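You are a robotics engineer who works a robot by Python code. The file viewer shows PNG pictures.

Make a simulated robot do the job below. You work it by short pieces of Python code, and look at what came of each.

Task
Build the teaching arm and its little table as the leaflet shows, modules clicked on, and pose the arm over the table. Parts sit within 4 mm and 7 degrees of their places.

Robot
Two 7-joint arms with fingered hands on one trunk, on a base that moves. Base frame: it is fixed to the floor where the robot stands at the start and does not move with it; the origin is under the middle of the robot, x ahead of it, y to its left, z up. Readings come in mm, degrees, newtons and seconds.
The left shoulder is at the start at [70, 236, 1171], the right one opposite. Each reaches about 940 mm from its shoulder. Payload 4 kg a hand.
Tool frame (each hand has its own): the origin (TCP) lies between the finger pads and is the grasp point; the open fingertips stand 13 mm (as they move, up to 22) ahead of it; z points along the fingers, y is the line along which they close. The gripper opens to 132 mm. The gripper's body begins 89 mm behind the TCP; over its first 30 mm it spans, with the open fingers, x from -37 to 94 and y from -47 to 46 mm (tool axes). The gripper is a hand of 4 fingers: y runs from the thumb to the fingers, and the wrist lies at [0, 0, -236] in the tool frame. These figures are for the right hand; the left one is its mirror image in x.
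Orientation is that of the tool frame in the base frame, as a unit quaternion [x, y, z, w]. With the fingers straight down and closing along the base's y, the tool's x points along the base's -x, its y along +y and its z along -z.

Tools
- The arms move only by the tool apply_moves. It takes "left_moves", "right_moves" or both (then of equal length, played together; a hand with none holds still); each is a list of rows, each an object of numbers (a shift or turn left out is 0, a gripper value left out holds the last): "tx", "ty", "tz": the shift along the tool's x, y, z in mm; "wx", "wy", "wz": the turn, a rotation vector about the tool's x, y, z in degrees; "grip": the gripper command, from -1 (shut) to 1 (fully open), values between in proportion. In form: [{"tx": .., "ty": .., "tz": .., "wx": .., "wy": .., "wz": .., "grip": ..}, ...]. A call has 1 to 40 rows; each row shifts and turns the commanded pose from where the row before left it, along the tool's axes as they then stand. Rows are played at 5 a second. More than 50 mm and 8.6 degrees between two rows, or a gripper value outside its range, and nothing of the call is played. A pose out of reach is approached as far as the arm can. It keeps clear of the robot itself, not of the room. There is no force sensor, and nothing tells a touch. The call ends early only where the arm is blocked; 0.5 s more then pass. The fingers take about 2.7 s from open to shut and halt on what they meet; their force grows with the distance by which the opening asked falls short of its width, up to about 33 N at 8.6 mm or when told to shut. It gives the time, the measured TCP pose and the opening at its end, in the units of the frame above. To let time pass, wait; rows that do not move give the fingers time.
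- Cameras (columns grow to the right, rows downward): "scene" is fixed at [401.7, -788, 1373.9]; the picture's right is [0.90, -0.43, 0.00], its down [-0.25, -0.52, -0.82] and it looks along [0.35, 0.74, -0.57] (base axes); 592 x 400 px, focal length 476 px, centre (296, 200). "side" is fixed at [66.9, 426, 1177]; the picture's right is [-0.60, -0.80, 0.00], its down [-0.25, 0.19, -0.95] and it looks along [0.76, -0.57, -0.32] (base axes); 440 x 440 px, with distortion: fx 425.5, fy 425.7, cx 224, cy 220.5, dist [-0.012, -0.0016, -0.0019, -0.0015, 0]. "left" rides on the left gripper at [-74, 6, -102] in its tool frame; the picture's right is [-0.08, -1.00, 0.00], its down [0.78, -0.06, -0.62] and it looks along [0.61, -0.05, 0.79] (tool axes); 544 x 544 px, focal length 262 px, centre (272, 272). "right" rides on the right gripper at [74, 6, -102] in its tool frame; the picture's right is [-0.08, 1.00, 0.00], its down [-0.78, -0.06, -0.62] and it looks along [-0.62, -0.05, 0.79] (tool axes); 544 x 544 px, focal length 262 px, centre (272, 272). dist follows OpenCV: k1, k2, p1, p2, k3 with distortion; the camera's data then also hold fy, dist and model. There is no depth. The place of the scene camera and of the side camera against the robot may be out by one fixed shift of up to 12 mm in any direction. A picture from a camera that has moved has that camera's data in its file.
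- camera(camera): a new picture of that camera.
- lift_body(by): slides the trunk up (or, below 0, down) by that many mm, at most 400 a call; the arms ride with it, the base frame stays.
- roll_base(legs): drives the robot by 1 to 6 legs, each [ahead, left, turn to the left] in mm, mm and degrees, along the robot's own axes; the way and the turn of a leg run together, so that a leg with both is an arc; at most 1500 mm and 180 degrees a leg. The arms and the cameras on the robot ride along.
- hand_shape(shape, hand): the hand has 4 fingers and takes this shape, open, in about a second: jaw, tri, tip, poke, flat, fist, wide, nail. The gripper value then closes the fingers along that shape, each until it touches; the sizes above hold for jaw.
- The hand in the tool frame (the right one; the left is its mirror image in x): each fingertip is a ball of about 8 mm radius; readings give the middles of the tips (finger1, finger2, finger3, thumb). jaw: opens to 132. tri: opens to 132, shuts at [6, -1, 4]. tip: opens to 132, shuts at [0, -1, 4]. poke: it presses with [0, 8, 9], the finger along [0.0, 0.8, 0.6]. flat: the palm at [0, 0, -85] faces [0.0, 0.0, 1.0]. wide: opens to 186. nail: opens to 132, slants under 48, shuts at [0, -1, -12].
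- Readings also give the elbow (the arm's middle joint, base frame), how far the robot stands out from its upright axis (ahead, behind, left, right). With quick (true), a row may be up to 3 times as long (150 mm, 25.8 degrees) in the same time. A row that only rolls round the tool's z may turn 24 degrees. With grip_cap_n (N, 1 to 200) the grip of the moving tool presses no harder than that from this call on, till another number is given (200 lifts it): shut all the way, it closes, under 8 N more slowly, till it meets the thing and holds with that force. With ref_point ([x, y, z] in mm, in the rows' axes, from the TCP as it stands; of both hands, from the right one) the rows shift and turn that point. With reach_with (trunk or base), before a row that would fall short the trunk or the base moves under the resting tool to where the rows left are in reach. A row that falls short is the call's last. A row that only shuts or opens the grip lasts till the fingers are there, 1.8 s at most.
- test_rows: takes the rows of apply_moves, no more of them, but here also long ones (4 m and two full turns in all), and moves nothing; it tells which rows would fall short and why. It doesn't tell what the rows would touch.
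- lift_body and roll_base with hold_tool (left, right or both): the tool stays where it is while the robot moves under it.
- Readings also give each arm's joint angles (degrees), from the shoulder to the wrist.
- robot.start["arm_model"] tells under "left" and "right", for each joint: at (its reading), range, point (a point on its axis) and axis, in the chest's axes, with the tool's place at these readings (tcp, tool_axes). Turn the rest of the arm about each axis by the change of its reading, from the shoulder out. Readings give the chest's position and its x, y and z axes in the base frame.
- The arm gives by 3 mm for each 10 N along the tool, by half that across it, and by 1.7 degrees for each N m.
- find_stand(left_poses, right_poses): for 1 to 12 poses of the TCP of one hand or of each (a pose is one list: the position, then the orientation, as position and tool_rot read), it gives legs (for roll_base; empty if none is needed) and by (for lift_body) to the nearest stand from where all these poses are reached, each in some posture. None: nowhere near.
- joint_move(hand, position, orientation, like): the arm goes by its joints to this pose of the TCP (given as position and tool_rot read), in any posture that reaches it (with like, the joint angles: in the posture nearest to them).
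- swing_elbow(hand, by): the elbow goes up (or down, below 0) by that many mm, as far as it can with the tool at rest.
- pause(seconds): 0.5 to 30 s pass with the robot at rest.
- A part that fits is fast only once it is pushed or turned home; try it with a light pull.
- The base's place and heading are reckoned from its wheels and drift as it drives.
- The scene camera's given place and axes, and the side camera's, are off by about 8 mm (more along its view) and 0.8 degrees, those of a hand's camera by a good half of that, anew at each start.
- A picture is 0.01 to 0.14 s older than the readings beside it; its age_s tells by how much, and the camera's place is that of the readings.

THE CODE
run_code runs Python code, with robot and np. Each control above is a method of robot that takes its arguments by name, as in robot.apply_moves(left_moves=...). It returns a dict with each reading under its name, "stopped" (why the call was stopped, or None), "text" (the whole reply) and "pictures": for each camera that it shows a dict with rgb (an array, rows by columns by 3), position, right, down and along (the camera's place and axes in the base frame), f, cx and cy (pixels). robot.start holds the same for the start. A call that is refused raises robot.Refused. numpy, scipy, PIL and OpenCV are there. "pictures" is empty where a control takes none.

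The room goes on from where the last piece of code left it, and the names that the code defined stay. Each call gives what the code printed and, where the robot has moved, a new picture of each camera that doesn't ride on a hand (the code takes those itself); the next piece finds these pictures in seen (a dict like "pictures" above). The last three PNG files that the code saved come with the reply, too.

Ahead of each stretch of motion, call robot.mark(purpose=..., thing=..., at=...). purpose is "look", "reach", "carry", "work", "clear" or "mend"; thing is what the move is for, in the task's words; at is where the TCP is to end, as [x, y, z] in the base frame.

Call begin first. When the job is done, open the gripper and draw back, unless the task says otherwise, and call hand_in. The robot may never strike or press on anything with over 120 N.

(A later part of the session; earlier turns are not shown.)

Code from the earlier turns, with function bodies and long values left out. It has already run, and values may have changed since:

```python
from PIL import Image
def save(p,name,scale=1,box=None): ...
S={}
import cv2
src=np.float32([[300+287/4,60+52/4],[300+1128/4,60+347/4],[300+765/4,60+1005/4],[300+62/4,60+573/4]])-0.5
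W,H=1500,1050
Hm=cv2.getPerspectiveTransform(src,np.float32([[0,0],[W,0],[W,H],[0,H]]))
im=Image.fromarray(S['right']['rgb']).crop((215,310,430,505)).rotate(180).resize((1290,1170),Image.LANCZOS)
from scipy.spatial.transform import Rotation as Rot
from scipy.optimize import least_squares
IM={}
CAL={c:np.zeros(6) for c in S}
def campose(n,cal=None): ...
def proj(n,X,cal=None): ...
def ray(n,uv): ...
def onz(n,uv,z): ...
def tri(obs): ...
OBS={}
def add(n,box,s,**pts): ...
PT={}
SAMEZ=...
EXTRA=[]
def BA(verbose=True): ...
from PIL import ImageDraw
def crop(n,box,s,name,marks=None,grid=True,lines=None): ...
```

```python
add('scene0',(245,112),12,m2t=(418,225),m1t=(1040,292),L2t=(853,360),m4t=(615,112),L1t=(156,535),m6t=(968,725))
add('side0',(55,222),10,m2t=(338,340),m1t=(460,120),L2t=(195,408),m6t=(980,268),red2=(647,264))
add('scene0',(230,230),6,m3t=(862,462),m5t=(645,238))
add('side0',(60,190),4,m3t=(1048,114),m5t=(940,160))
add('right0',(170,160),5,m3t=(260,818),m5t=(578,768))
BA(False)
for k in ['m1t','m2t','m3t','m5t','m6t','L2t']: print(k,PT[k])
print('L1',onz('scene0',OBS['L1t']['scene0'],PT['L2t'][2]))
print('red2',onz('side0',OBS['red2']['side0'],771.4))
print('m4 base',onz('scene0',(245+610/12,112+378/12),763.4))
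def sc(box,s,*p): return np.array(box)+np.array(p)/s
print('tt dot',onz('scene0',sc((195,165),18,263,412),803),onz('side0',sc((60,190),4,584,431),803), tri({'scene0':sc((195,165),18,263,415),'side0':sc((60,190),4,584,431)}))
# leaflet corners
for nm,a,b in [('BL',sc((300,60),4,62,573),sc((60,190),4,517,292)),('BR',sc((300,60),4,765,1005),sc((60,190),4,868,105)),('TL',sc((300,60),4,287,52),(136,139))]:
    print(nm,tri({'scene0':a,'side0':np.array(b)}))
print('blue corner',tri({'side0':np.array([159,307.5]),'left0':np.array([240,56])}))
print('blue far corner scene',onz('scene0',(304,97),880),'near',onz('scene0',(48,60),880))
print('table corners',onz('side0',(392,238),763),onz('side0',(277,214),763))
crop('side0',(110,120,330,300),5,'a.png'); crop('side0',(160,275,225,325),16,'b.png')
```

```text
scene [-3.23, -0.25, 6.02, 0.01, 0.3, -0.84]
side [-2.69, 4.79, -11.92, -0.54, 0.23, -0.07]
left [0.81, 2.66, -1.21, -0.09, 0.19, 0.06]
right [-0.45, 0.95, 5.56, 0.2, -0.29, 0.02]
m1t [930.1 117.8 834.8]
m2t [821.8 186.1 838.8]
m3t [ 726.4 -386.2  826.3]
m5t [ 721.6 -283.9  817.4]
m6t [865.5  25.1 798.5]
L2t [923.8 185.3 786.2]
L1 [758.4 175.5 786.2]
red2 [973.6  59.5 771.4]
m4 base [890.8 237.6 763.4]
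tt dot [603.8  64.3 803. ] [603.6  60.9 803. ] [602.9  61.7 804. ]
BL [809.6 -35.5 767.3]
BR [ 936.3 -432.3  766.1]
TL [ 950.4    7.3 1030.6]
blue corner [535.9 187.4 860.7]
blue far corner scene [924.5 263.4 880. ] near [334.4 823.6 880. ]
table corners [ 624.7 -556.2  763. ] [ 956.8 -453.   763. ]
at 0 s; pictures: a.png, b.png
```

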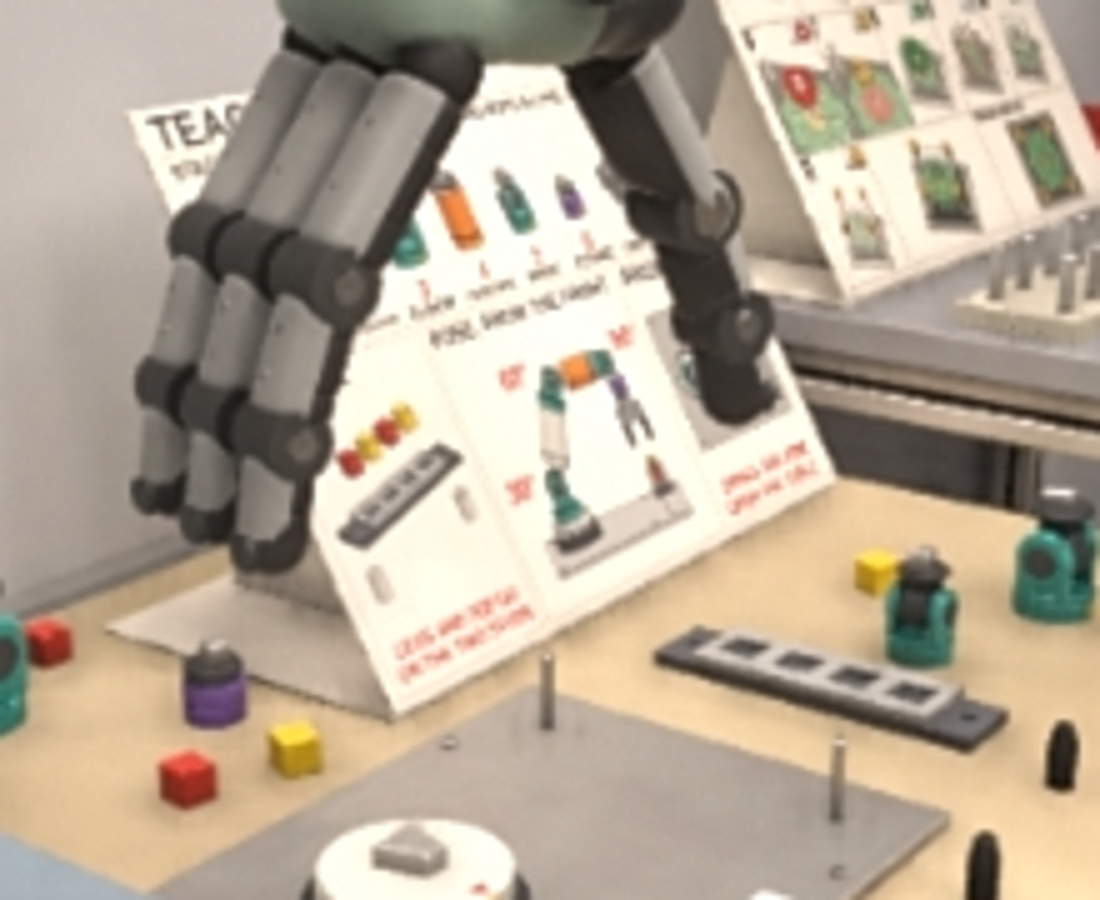

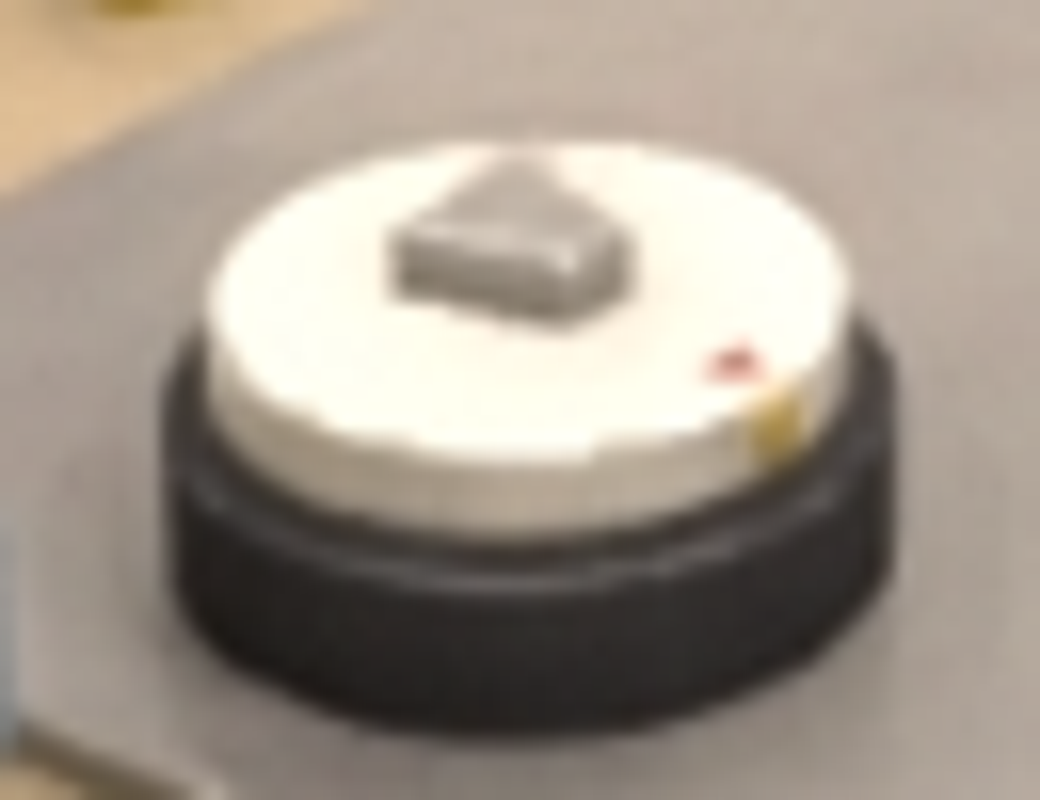

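```python
A=np.radians(16.7); U=np.array([np.cos(A),np.sin(A),0]); Wv=np.array([-np.sin(A),np.cos(A),0])
def uw(X): return np.array([X@U,X@Wv,X[2]])
for nm,uv in [('footL',(392,75)),('footL2',(414,110)),('footR',(219,150)),('footR2',(205,157)),('footR3',(75,216))]:
    X=onz('right0',uv,0); print(nm,X,uw(X))
for nm,uv in [('sceneleg',(120,262)),('leg2',(208,366))]:
    X=onz('scene0',uv,0); print(nm,X,uw(X))
for z in (100,200,300):
    print(z,[onz('left0',np.array(p)/2,z) for p in [(473,400),(555,320),(680,328),(743,425),(570,372),(660,378)]])
X=onz('scene0',sc((245,112),12,760,235),763); print('wall',X,uw(X))
X=onz('side0',sc((55,222),10,700,180),763); print('wall',X,uw(X))
X=onz('side0',sc((55,222),10,760,238),765); print('standfoot',X,uw(X))
X=onz('scene0',(304,97),861); print('bluefar',X,uw(X))
for k in PT: print(k,uw(PT[k]))
print(uw(np.array([535.9,187.4,860.7])),uw(np.array([890.8,237.6,763.4])),uw(np.array([973.6,59.5,771.4])),uw(np.array([758.4,175.5,786.2])))
save(S['scene'],'a.png',2.5); save(S['side'],'b.png',2.5)
```

```text
footL [461.9 120.3   0. ] [477.  -17.5   0. ]
footL2 [571.4 219.2   0. ] [610.3  45.8   0. ]
footR [ 646.  -510.1    0. ] [ 472.2 -674.2    0. ]
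footR2 [ 667.1 -571.1    0. ] [ 474.8 -738.7    0. ]
footR3 [  869.7 -1227.3     0. ] [  480.3 -1425.5     0. ]
sceneleg [384.4 870.    0. ] [618.2 722.9   0. ]
leg2 [572.7 224.7   0. ] [613.1  50.7   0. ]
100 [array([ 85.3, 269.7, 100. ]), array([254.5, 115.8, 100. ]), array([ 258.4, -121.3,  100. ]), array([  73.4, -302.3,  100. ]), array([158.6,  77.1, 100. ]), array([ 160.3, -104.2,  100. ])]
200 [array([128.6, 259.2, 200. ]), array([281.4, 120.2, 200. ]), array([284.9, -93.9, 200. ]), array([ 117.8, -257.3,  200. ]), array([194.8,  85.2, 200. ]), array([196.4, -78.5, 200. ])]
300 [array([171.9, 248.7, 300. ]), array([308.3, 124.6, 300. ]), array([311.4, -66.4, 300. ]), array([ 162.3, -212.3,  300. ]), array([231. ,  93.4, 300. ]), array([232.4, -52.7, 300. ])]
wall [953.1 287.7 763. ] [995.6   1.7 763. ]
wall [1036.9   17.   763. ] [ 998.1 -281.7  763. ]
standfoot [986.8  23.8 765. ] [ 952.  -260.8  765. ]
bluefar [944.7 303.9 861. ] [992.2  19.6 861. ]
cNR [ 517.2 -326.4  768.4]
cFR [ 732.7 -327.7  768.6]
cNL [517.2 -55.9 768.7]
sNt [ 551.8 -292.6  804.6]
sNb [ 552.  -292.1  768.9]
sFt [ 698.2 -292.7  804.6]
sFb [ 699.9 -292.6  768.9]
scNR [ 527.9 -252.7  770.5]
scFR [ 723.  -253.5  770.5]
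hN [ 551.7 -414.5  770.2]
hF [ 699.1 -413.1  770.1]
fAt [ 478.8 -278.2  790.7]
fBt [ 496.2 -390.6  790.7]
red1 [ 787.7 -158.1  771.8]
yel1 [ 771.5 -206.6  771.8]
tt [ 627.5 -115.3  811.3]
yel2 [ 670.6 -548.7  771.7]
gp1 [ 499.7 -592.4  797.3]
gp2 [ 509.6 -558.1  797.3]
scNL [528.1 -66.7 770.5]
tNL [436.4  18.8 756.5]
m2t [840.6 -57.9 838.8]
m1t [ 924.7 -154.4  834.8]
L2t [938.1 -88.  786.2]
m6t [ 836.2 -224.7  798.5]
m3t [ 584.8 -578.6  826.3]
m5t [ 609.6 -479.3  817.4]
[567.1  25.5 860.7] [921.5 -28.4 763.4] [ 949.6 -222.8  771.4] [776.8 -49.8 786.2]
at 0 s; pictures: a.png, b.png
```

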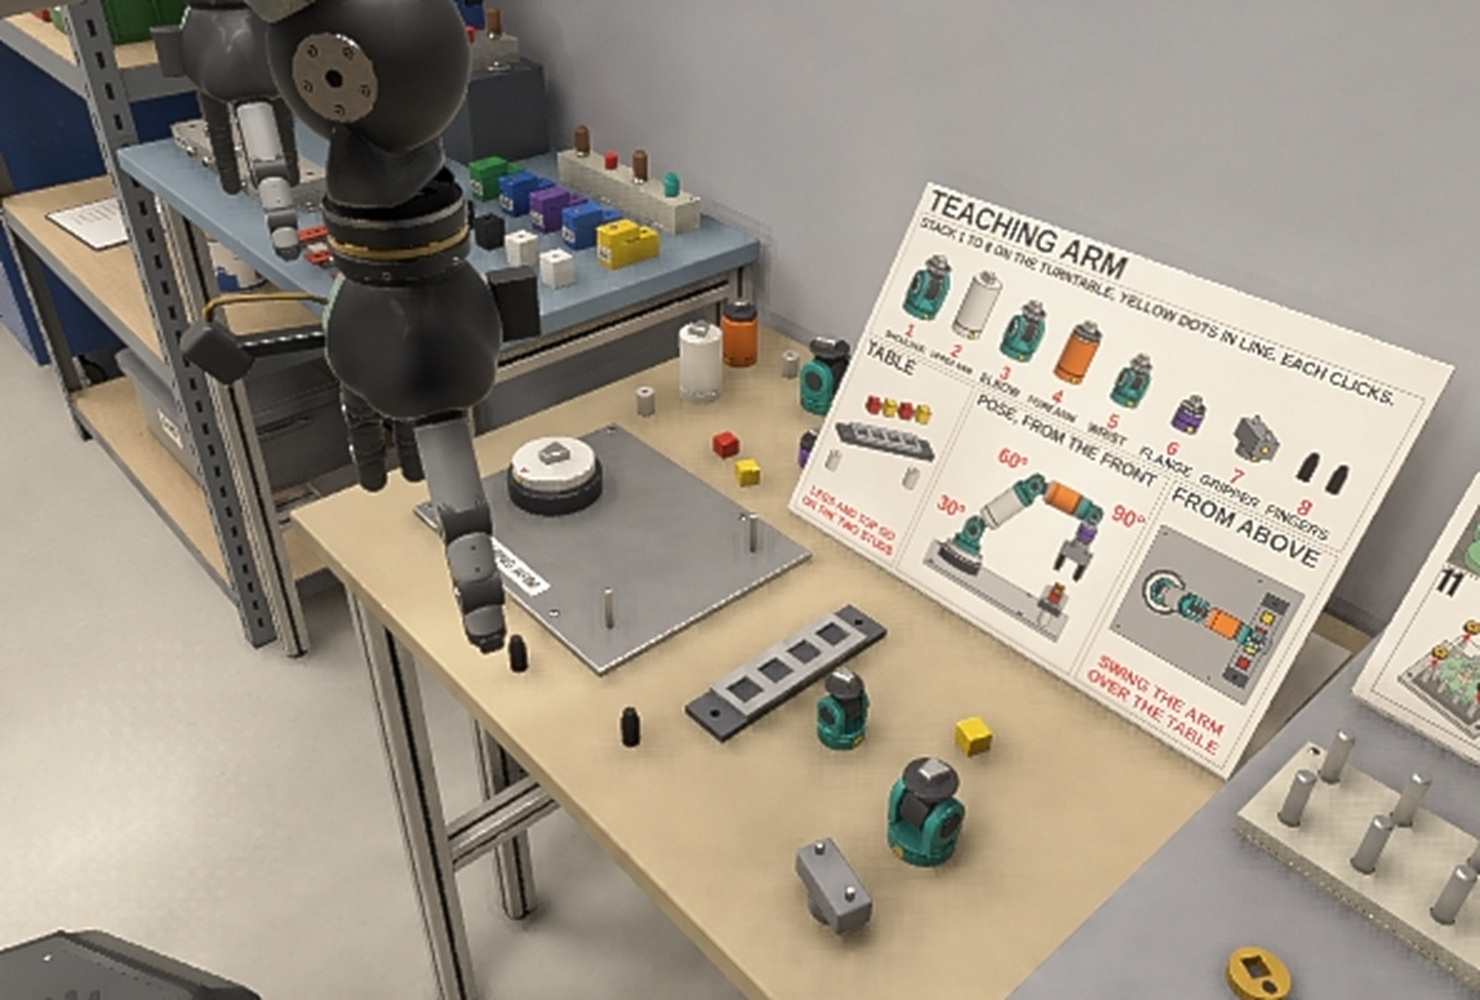

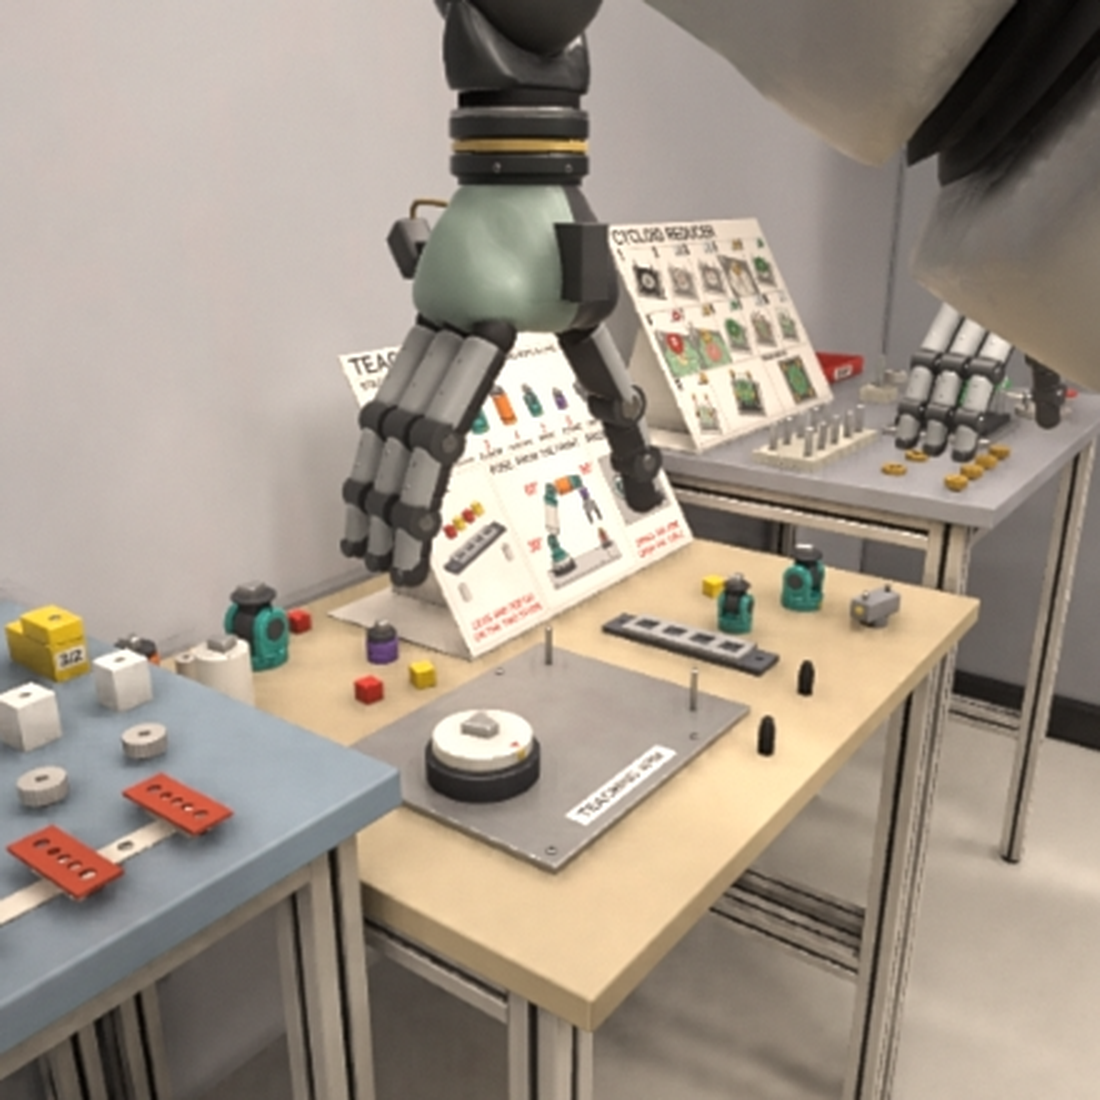

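```python
AM=robot.start['arm_model']
def rodr(a,t):
    K=np.array([[0,-a[2],a[1]],[a[2],0,-a[0]],[-a[1],a[0],0]]); return np.eye(3)+np.sin(t)*K+(1-np.cos(t))*K@K
for h in AM:
    m=AM[h]; m['_p']=np.array(m['point'],float); a=np.array(m['axis'],float); m['_a']=a/np.linalg.norm(a,axis=1)[:,None]
    m['_R']=Rot.from_matrix(np.array(m['tool_axes']).T).as_matrix(); m['_lo'],m['_hi']=np.array(m['range']).T
def fk(h,q,chest):
    m=AM[h]; R=chest[1].copy(); t=np.array(chest[0],float); P=[];Ax=[]
    for i in range(7):
        p=m['_p'][i]; P.append(R@p+t); Ax.append(R@m['_a'][i])
        Ri=rodr(m['_a'][i],np.radians(q[i]-m['at'][i])); t=t+R@(p-Ri@p); R=R@Ri
    return R@np.array(m['tcp'])+t, R@m['_R'], np.array(P), np.array(Ax)
def jac(h,q,chest):
    p,R,P,Ax=fk(h,q,chest); return p,R,P,np.vstack([np.cross(Ax,p-P).T,Ax.T*200])
def ik(h,pos,R,chest,q0,it=60,center=0.0):
    m=AM[h]; q=np.array(q0,float); lo,hi=m['_lo']+1,m['_hi']-1
    for k in range(it):
        p,Rc,P,J=jac(h,q,chest); e=np.r_[pos-p,Rot.from_matrix(R@Rc.T).as_rotvec()*200]
        if np.linalg.norm(e)<0.2 and (center==0 or k>25): break
        if np.linalg.norm(e)>80: e=e*80/np.linalg.norm(e)
        free=np.ones(7,bool)
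        for _ in range(3):
            Jf=J*free; Ji=Jf.T@np.linalg.inv(Jf@Jf.T+25*np.eye(6)); dq=np.degrees(Ji@e)
            if center and k<25:
                x=(q-(lo+hi)/2)/((hi-lo)/2); dq+=(np.eye(7)-Ji@Jf)@(-center*x**3*free)
            bad=((q+dq<lo)|(q+dq>hi))&free
            if not bad.any(): break
            free&=~bad
        q=np.clip(q+dq,lo,hi)
    p,Rc,P,J=jac(h,q,chest); e=np.r_[pos-p,Rot.from_matrix(R@Rc.T).as_rotvec()*200]
    return q,np.linalg.norm(e),P
def Rz(d): return Rot.from_euler('z',d,degrees=True).as_matrix()
def Ry(d): return Rot.from_euler('y',d,degrees=True).as_matrix()
def Rx(d): return Rot.from_euler('x',d,degrees=True).as_matrix()
R0=np.diag([-1.,1,-1])
def ori(yaw,tilt=0):
    # yaw: heading of tool -x ; tilt>0: fingers lean toward that heading (wrist goes back)
    return Rz(yaw)@Ry(-tilt)@R0
def W(u,w,z): return U*u+Wv*w+np.array([0,0,z])
def chest_at(u0,w0,hd,z): return (W(u0,w0,z)+Rz(hd)@[3,0,0],Rz(hd))
print(ori(0,20)[:,2])
# max wrist distance
for h in AM:
    for q4 in (2,30,60):
        q=np.array(AM[h]['at']); q[3]=q4; q[4]=0
        p,R,P,_=fk(h,q,(np.zeros(3),np.eye(3))); print(h,q4,np.linalg.norm(P[5]-P[1]),np.linalg.norm(P[4]-P[1]))
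T=dict(m1=W(925,-154,812),m2=W(841,-58,815),m4=W(921,-28,810),m6=W(836,-225,782),s1=W(627,-115,853),s2=W(627,-115,920),s4=W(627,-115,1040),s6=W(627,-115,1115))
for z in (1169,1270):
  for k,p in T.items():
    out=[]
    for tilt in (0,20,35):
        q,e,P=ik('left',p,ori(16.7,tilt),chest_at(280,-290,16.7,z),AM['left']['at'],center=10)
        out.append(f"{tilt}: e{e:.0f} q{np.round(q).astype(int)} el{np.round(uw(P[3])).astype(int)}")
    print(z,k,*out)
```

```text
[ 0.3  0.  -0.9]
left 2 706.880143968648 628.4308929236819
left 30 698.0985034579087 622.5579876796421
left 60 642.7439687138071 575.7731735522796
right 2 706.9935088650146 628.5771673475132
right 30 698.1881002269554 622.672766705916
right 60 642.8022757324132 575.8459427639032
1169 m1 0: e0 q[ 100   12 -122   64  -66   22 -127] el[ 692   -7 1213] 20: e0 q[  95   26 -109   89  -64  -13 -119] el[ 673   74 1187] 35: e0 q[  88   33 -104  100  -60  -36 -118] el[ 657  108 1152]
1169 m2 0: e0 q[ 102   36 -116   92  -70    9 -125] el[ 644  127 1217] 20: e0 q[  93   48 -105  111  -68  -20 -120] el[ 604  184 1175] 35: e0 q[  82   55  -98  121  -61  -42 -124] el[ 572  212 1136]
1169 m4 0: e0 q[ 101   27 -123   68  -67   19 -138] el[ 669   79 1213] 20: e0 q[  93   44 -106   92  -63  -13 -133] el[ 620  165 1175] 35: e0 q[  84   53  -99  105  -52  -33 -138] el[ 583  203 1139]
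1169 m6 0: e0 q[  97   13 -116   84  -67   10 -109] el[ 693   -2 1199] 20: e0 q[  93   20 -110  102  -67  -21  -99] el[ 686   36 1176] 35: e0 q[  88   21 -110  110  -69  -43  -93] el[ 684   41 1150]
1169 s1 0: e0 q[ 108   42 -112  140  -74    2  -85] el[ 617  156 1246] 20: e69 q[ 116   22 -118  136  -75    0  -69] el[ 654   51 1301] 35: e89 q[ 119   10 -124  139  -74  -10  -53] el[ 660  -22 1324]
1169 s2 0: e0 q[ 119   43 -108  142  -75   15  -83] el[ 593  162 1293] 20: e58 q[ 120   35 -110  140  -76    7  -78] el[ 614  122 1312] 35: e85 q[ 124   21 -116  142  -75   -3  -61] el[ 634   43 1345]
1169 s4 0: e0 q[ 136   44 -101  138  -80   38  -86] el[ 541  167 1359] 20: e37 q[139  42 -99 142 -80  29 -79] el[ 537  153 1378] 35: e154 q[ 140   22 -111  116  -83   37  -93] el[ 570   48 1420]
1169 s6 0: e0 q[ 148   42 -103  130  -83   49  -94] el[ 504  156 1401] 20: e33 q[150  42 -99 135 -83  41 -87] el[ 492  153 1410] 35: e61 q[154  39 -99 138 -81  35 -81] el[ 478  140 1429]
1270 m1 0: e0 q[  87    9 -121   53  -62   16 -131] el[ 695  -25 1240] 20: e0 q[  82   25 -107   80  -57  -20 -127] el[ 673   64 1215] 35: e0 q[  77   31 -107   92  -45  -41 -130] el[ 653   99 1191]
1270 m2 0: e0 q[  88   34 -114   84  -65    1 -130] el[ 653  116 1247] 20: e0 q[  78   46 -103  103  -58  -29 -130] el[ 604  176 1209] 35: e0 q[  70   53 -103  112  -38  -47 -141] el[ 567  205 1186]
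1270 m4 0: e0 q[  88   24 -121   59  -61   15 -141] el[ 677   61 1245] 20: e0 q[  81   41 -106   84  -52  -18 -140] el[ 626  151 1218] 35: e0 q[  75   49 -106   96  -35  -35 -147] el[ 590  187 1197]
1270 m6 0: e0 q[  83   11 -114   73  -64    1 -117] el[ 692  -15 1218] 20: e0 q[  77   20 -107   91  -61  -31 -112] el[ 676   35 1186] 35: e0 q[  71   23 -107   99  -53  -54 -115] el[ 660   54 1156]
1270 s1 0: e0 q[  90   41 -114  131  -72  -15  -92] el[ 631  151 1258] 20: e0 q[  90   34 -124  142  -74  -45  -73] el[ 652  118 1255] 35: e48 q[  89   15 -138  135  -75  -60  -54] el[ 690   16 1244]
1270 s2 0: e0 q[ 102   41 -113  137  -73   -4  -86] el[ 625  154 1318] 20: e59 q[ 102   30 -117  134  -75  -14  -77] el[ 659   96 1323] 35: e81 q[ 110   12 -127  137  -74  -22  -55] el[ 679   -4 1372]
1270 s4 0: e0 q[ 122   44 -106  142  -76   19  -83] el[ 585  164 1406] 20: e54 q[ 124   36 -109  141  -76   11  -77] el[ 602  127 1428] 35: e165 q[ 121   14 -113  116  -83   20  -81] el[ 650    0 1438]
1270 s6 0: e0 q[ 132   44 -102  140  -78   33  -85] el[ 553  167 1447] 20: e122 q[ 133   27 -111  116  -83   38  -98] el[ 592   80 1481] 35: e159 q[ 135   20 -111  116  -83   33  -90] el[ 593   38 1502]
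at 0 s; pictures: none, as the robot has not moved
```

```python
def hd(v): return np.degrees(np.arctan2(v[1],v[0]))%360
D=tri({'scene0':sc((245,112),12,965,487),'side0':sc((55,222),10,552,297)}); print('m1 disc',D,D-PT['m1t'],hd(D-PT['m1t']))
D=tri({'scene0':sc((230,230),6,773,664),'right0':sc((170,160),5,257,647)}); print('m3 dot',D,D-PT['m3t'],hd(D-PT['m3t']))
D=tri({'scene0':sc((230,230),6,900,600),'scene0':sc((230,230),6,900,600)} | {}) if 0 else None
D=tri({'side0':sc((60,190),4,1031,169),'right0':sc((170,160),5,325,735)}); print('m3 disc',D,D-PT['m3t'],hd(D-PT['m3t']))
D=tri({'scene0':sc((230,230),6,603,338),'right0':sc((170,160),5,557,678)}); print('m5 disc',D,D-PT['m5t'],hd(D-PT['m5t']))
D=onz('scene0',sc((230,230),6,680,398),769); print('m5 dot',D,D-PT['m5t'],hd(D-PT['m5t']))
D=onz('scene0',sc((245,112),12,550,385),769); print('m4 dot',D,hd(D-[890.8,237.6,0]))
def topview(n,c,z,half,s=12):
    g=np.arange(-half,half,1/s); X,Y=np.meshgrid(-g,-g)  # up = +x , left = +y
    P=np.stack([c[0]+Y,c[1]+X,np.full_like(X,z)],-1).reshape(-1,3)
    uv=(proj(n,P)-0.5).reshape(len(g),len(g),2).astype(np.float32)
    return cv2.remap(IM[n][1]['rgb'],uv[...,0],uv[...,1],cv2.INTER_CUBIC)
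rows=[np.hstack([topview(n,PT[k],PT[k][2],25,6) for k in ['tt','m1t','m2t','m6t']]) for n in ['scene0','side0']]
Image.fromarray(np.vstack(rows)).save('a.png')
```

```text
m1 disc [909.7 108.7 797.5] [-20.4  -9.1 -37.2] 204.06989166371122
m3 dot [ 703.3 -392.1  768.4] [-23.1  -6.  -57.9] 194.4632856184927
m3 disc [ 722.8 -368.9  793.1] [ -3.6  17.2 -33.2] 101.66652572487857
m5 disc [ 707.4 -289.2  789.4] [-14.2  -5.2 -28. ] 200.26323489567275
m5 dot [ 726.7 -302.   769. ] [  5.1 -18.  -48.4] 285.71031463415284
m4 dot [872.7 230.6 769. ] 201.16072591359244
at 0 s; pictures: a.png
```

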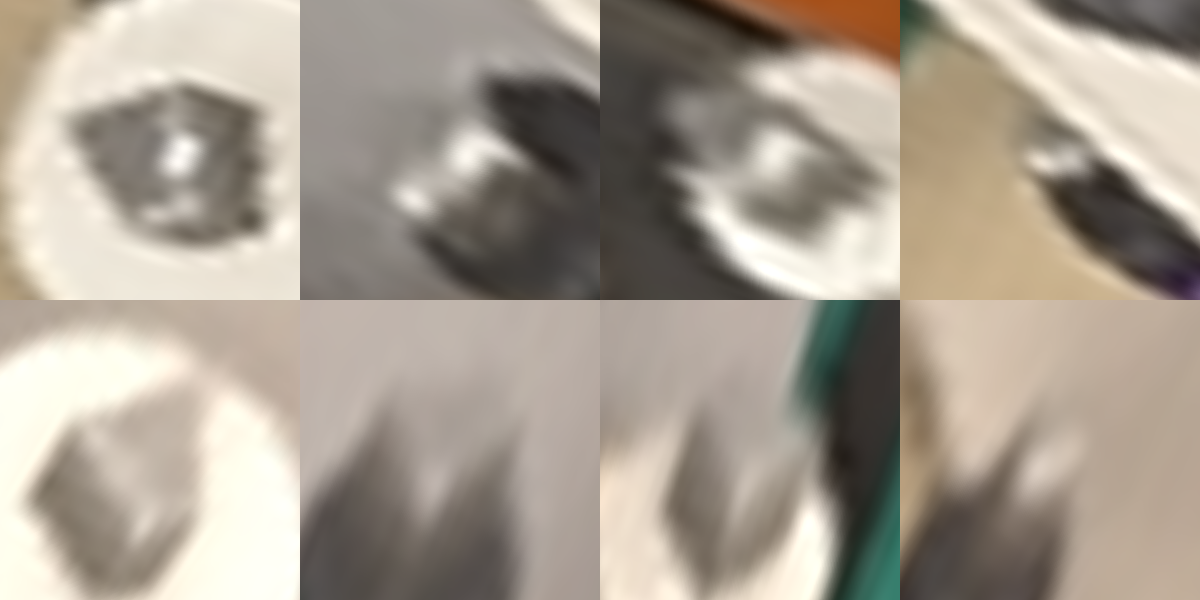

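```python
def margin(h,q):
    m=AM[h]; return np.minimum(q-m['_lo'],m['_hi']-q)
def tryik(h,p,R,ch):
    best=None
    for j7 in (-110,0,110):
        q0=np.array(AM[h]['at']); q0[6]=j7
        q,e,P=ik(h,p,R,ch,q0,center=10)
        if best is None or e<best[1]-0.5: best=(q,e,P)
        if e<0.5: break
    return best
poses=[('left','m1',W(925,-154,800),114,0),('left','s1',W(627,-115,841),196,0),('left','m2',W(841,-58,815),20,0),('left','m4',W(921,-28,810),114,0),('left','m6',W(836,-225,782),114,0),('left','s4',W(627,-115,1040),114,0),('left','s6',W(627,-115,1150),114,0),
('right','m3',W(585,-579,793),13,0),('right','m5',W(610,-479,789),107,0),('right','m7',W(505,-575,783),-90,0),('right','fA',W(479,-278,785),16,0),('right','s3',W(627,-115,970),16,0),('right','s8',W(627,-115,1200),16,0),('right','L2',W(938,-88,778),50,30),('right','red2',W(950,-223,775),35,30)]
for (u0,w0,h0) in [(200,-280,16.7),(230,-280,16.7)]:
  for z in (1169,1290,1400):
    out=[]
    for h,k,p,y,t in poses:
        q,e,P=tryik(h,p,ori(y,t),chest_at(u0,w0,h0,z))
        out.append(f"{k}:"+(f"X{e:.0f}" if e>1 else f"el{q[3]:.0f}/{q[4]:.0f}"))
    print(u0,w0,z,*out)
```

```text
200 -280 1169 m1:X10 s1:el123/-74 m2:el68/-68 m4:el32/-58 m6:el53/-73 s4:el121/-79 s6:el111/-83 m3:el128/-79 m5:el124/-74 m7:X21 fA:el129/-68 s3:el83/-69 s8:X17 L2:X20 red2:el44/-54
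200 -280 1290 m1:X19 s1:el113/-71 m2:el56/-61 m4:X11 m6:el31/-68 s4:el125/-75 s6:el122/-79 m3:el115/-68 m5:el110/-69 m7:el126/-67 fA:el114/-72 s3:el81/-71 s8:el77/-70 L2:X33 red2:el21/-30
200 -280 1400 m1:X56 s1:el98/-66 m2:el34/-50 m4:X44 m6:X16 s4:el121/-73 s6:el125/-75 m3:el98/-56 m5:el93/-61 m7:el108/-54 fA:el95/-70 s3:el71/-74 s8:el83/-69 L2:X84 red2:X45
230 -280 1169 m1:el35/-69 s1:el129/-74 m2:el78/-69 m4:el41/-75 m6:el66/-72 s4:el128/-79 s6:el116/-83 m3:el133/-80 m5:el129/-74 m7:X39 fA:el132/-68 s3:el89/-68 s8:el71/-61 L2:el26/-51 red2:el56/-56
230 -280 1290 m1:X5 s1:el118/-71 m2:el67/-63 m4:el27/-58 m6:el48/-70 s4:el131/-75 s6:el128/-79 m3:el120/-68 m5:el116/-69 m7:el130/-66 fA:el117/-73 s3:el87/-70 s8:el83/-69 L2:X19 red2:el39/-39
230 -280 1400 m1:X33 s1:el103/-66 m2:el48/-54 m4:X20 m6:el22/-46 s4:el127/-73 s6:el131/-75 m3:el103/-55 m5:el98/-60 m7:el112/-51 fA:el98/-72 s3:el77/-73 s8:el89/-68 L2:X62 red2:X23
at 0 s; pictures: none, as the robot has not moved
```

```python
robot.mark(purpose="reach",thing="shoulder module",at=[930,118,800])
r=robot.roll_base(legs=[[280,-248,16.7]])
print(r['text']); 
def snap(c,name):
    global last
    r=robot.camera(camera=c); IM[name]=(c,r['pictures'][c]); return IM[name][1]
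for c in ['scene','side','left','right']: 
    p=snap(c,c+'1'); print(c,p['position'])
print(r.keys())
save(IM['left1'][1],'l.png',2); save(IM['right1'][1],'r.png',2)
```

```text
time: 2.5
left_position: [694.5, 90.5, 1027.6]
left_tool_rot: [-0.153, 0.988, 0.001, 0.0]
left_gripper_width: 131.9
left_shape: jaw
left_fingertips: [[-22.8, 74.6, 4.8], [-0.4, 74.0, 5.3], [23.3, 73.7, 4.2], [0.4, -76.4, 3.6]]
left_joint angles: [126.9, 35.7, -105.1, 115.7, -83.7, 29.6, -102.4]
left_elbow: [480.5, 291.6, 1343.1]
right_position: [850.3, -325.2, 1010.4]
right_tool_rot: [-0.153, 0.988, 0.001, 0.0]
right_gripper_width: 131.7
right_shape: jaw
right_fingertips: [[23.1, 73.8, 4.0], [0.0, 74.4, 4.8], [-23.2, 74.3, 5.1], [-0.2, -75.6, 4.7]]
right_joint angles: [133.2, 48.7, -119.9, 112.2, -83.8, 26.6, 57.6]
right_elbow: [703.3, -573.6, 1328.4]
trunk travel left (down, up): [-650.0, 290.0]
robot x, y, heading: [309.8, -200.5, 17.5]
stands out: [556.0, 288.0, 487.0, 558.0]
chest position: [309.9, -198.0, 1170.2]
chest axes: [[0.9531, 0.3026, -0.0016], [-0.3026, 0.9531, -0.0005], [0.0013, 0.001, 1.0]]
scene [ 401.8 -788.  1373.9]
side [  67.   426.1 1177. ]
left [ 762.8  118.5 1130.4]
right [ 776.3 -342.9 1112.6]
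dict_keys(['stopped', 'text', 'time', 'left_position', 'left_tool_rot', 'left_gripper_width', 'left_shape', 'left_fingertips', 'left_joint angles', 'left_elbow', 'right_position', 'right_tool_rot', 'right_gripper_width', 'right_shape', 'right_fingertips', 'right_joint angles', 'right_elbow', 'trunk travel left (down, up)', 'robot x, y, heading', 'stands out', 'chest position', 'chest axes', 'pictures'])
at 2 s; pictures: scene, side, l.png, r.png
```

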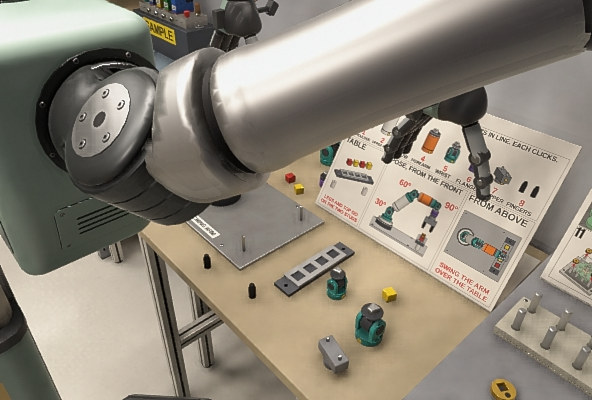

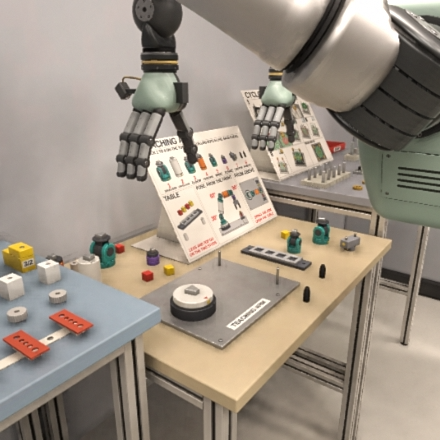

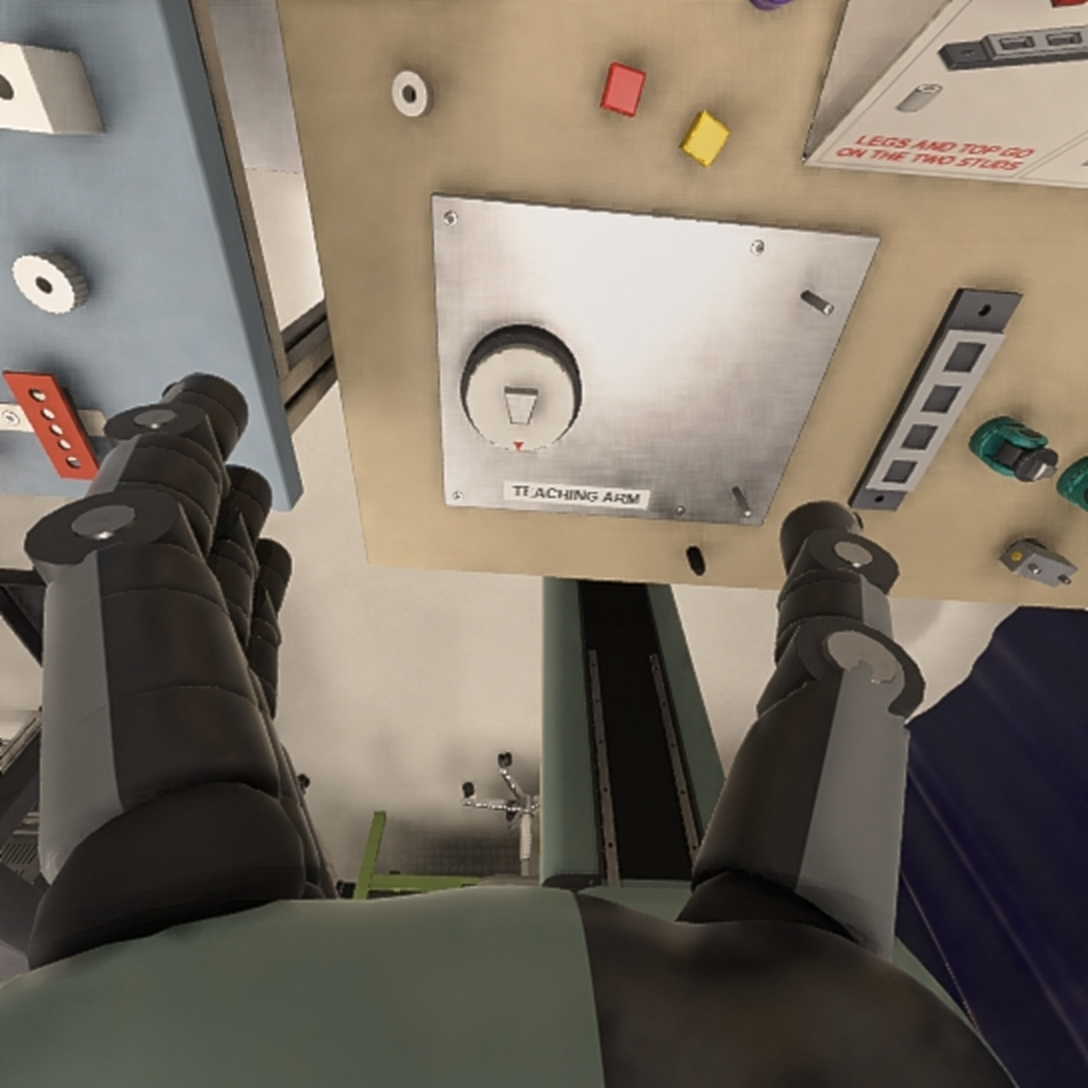

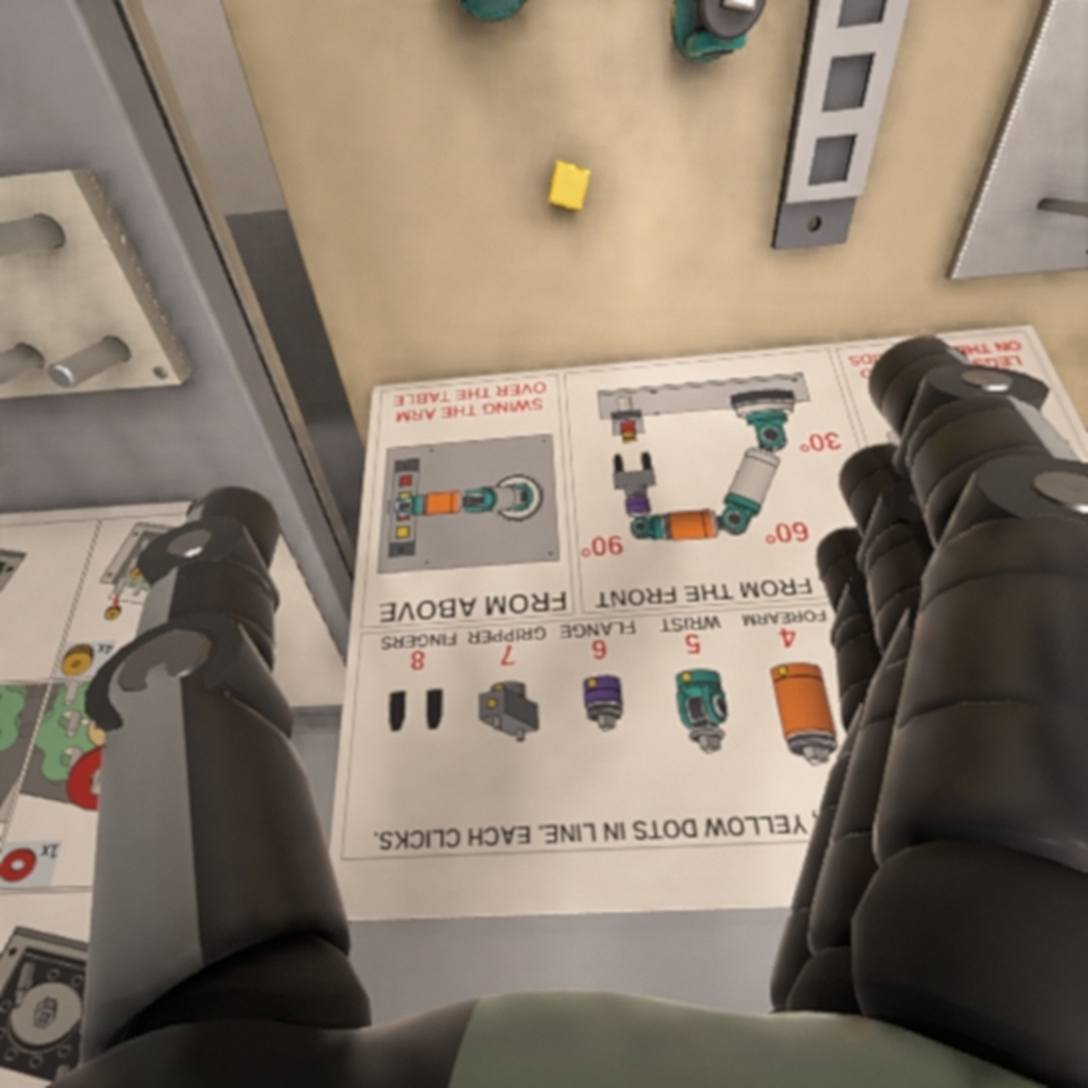

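```python
crop('left1',(190,20,450,300),4,'a.png')
crop('left1',(400,130,544,300),6,'b.png')
im=Image.fromarray(IM['right1'][1]['rgb']).crop((180,170,430,390)).rotate(180).resize((1250,1100),Image.LANCZOS); im.save('c.png')
```

```text
at 2 s; pictures: a.png, b.png, c.png
```

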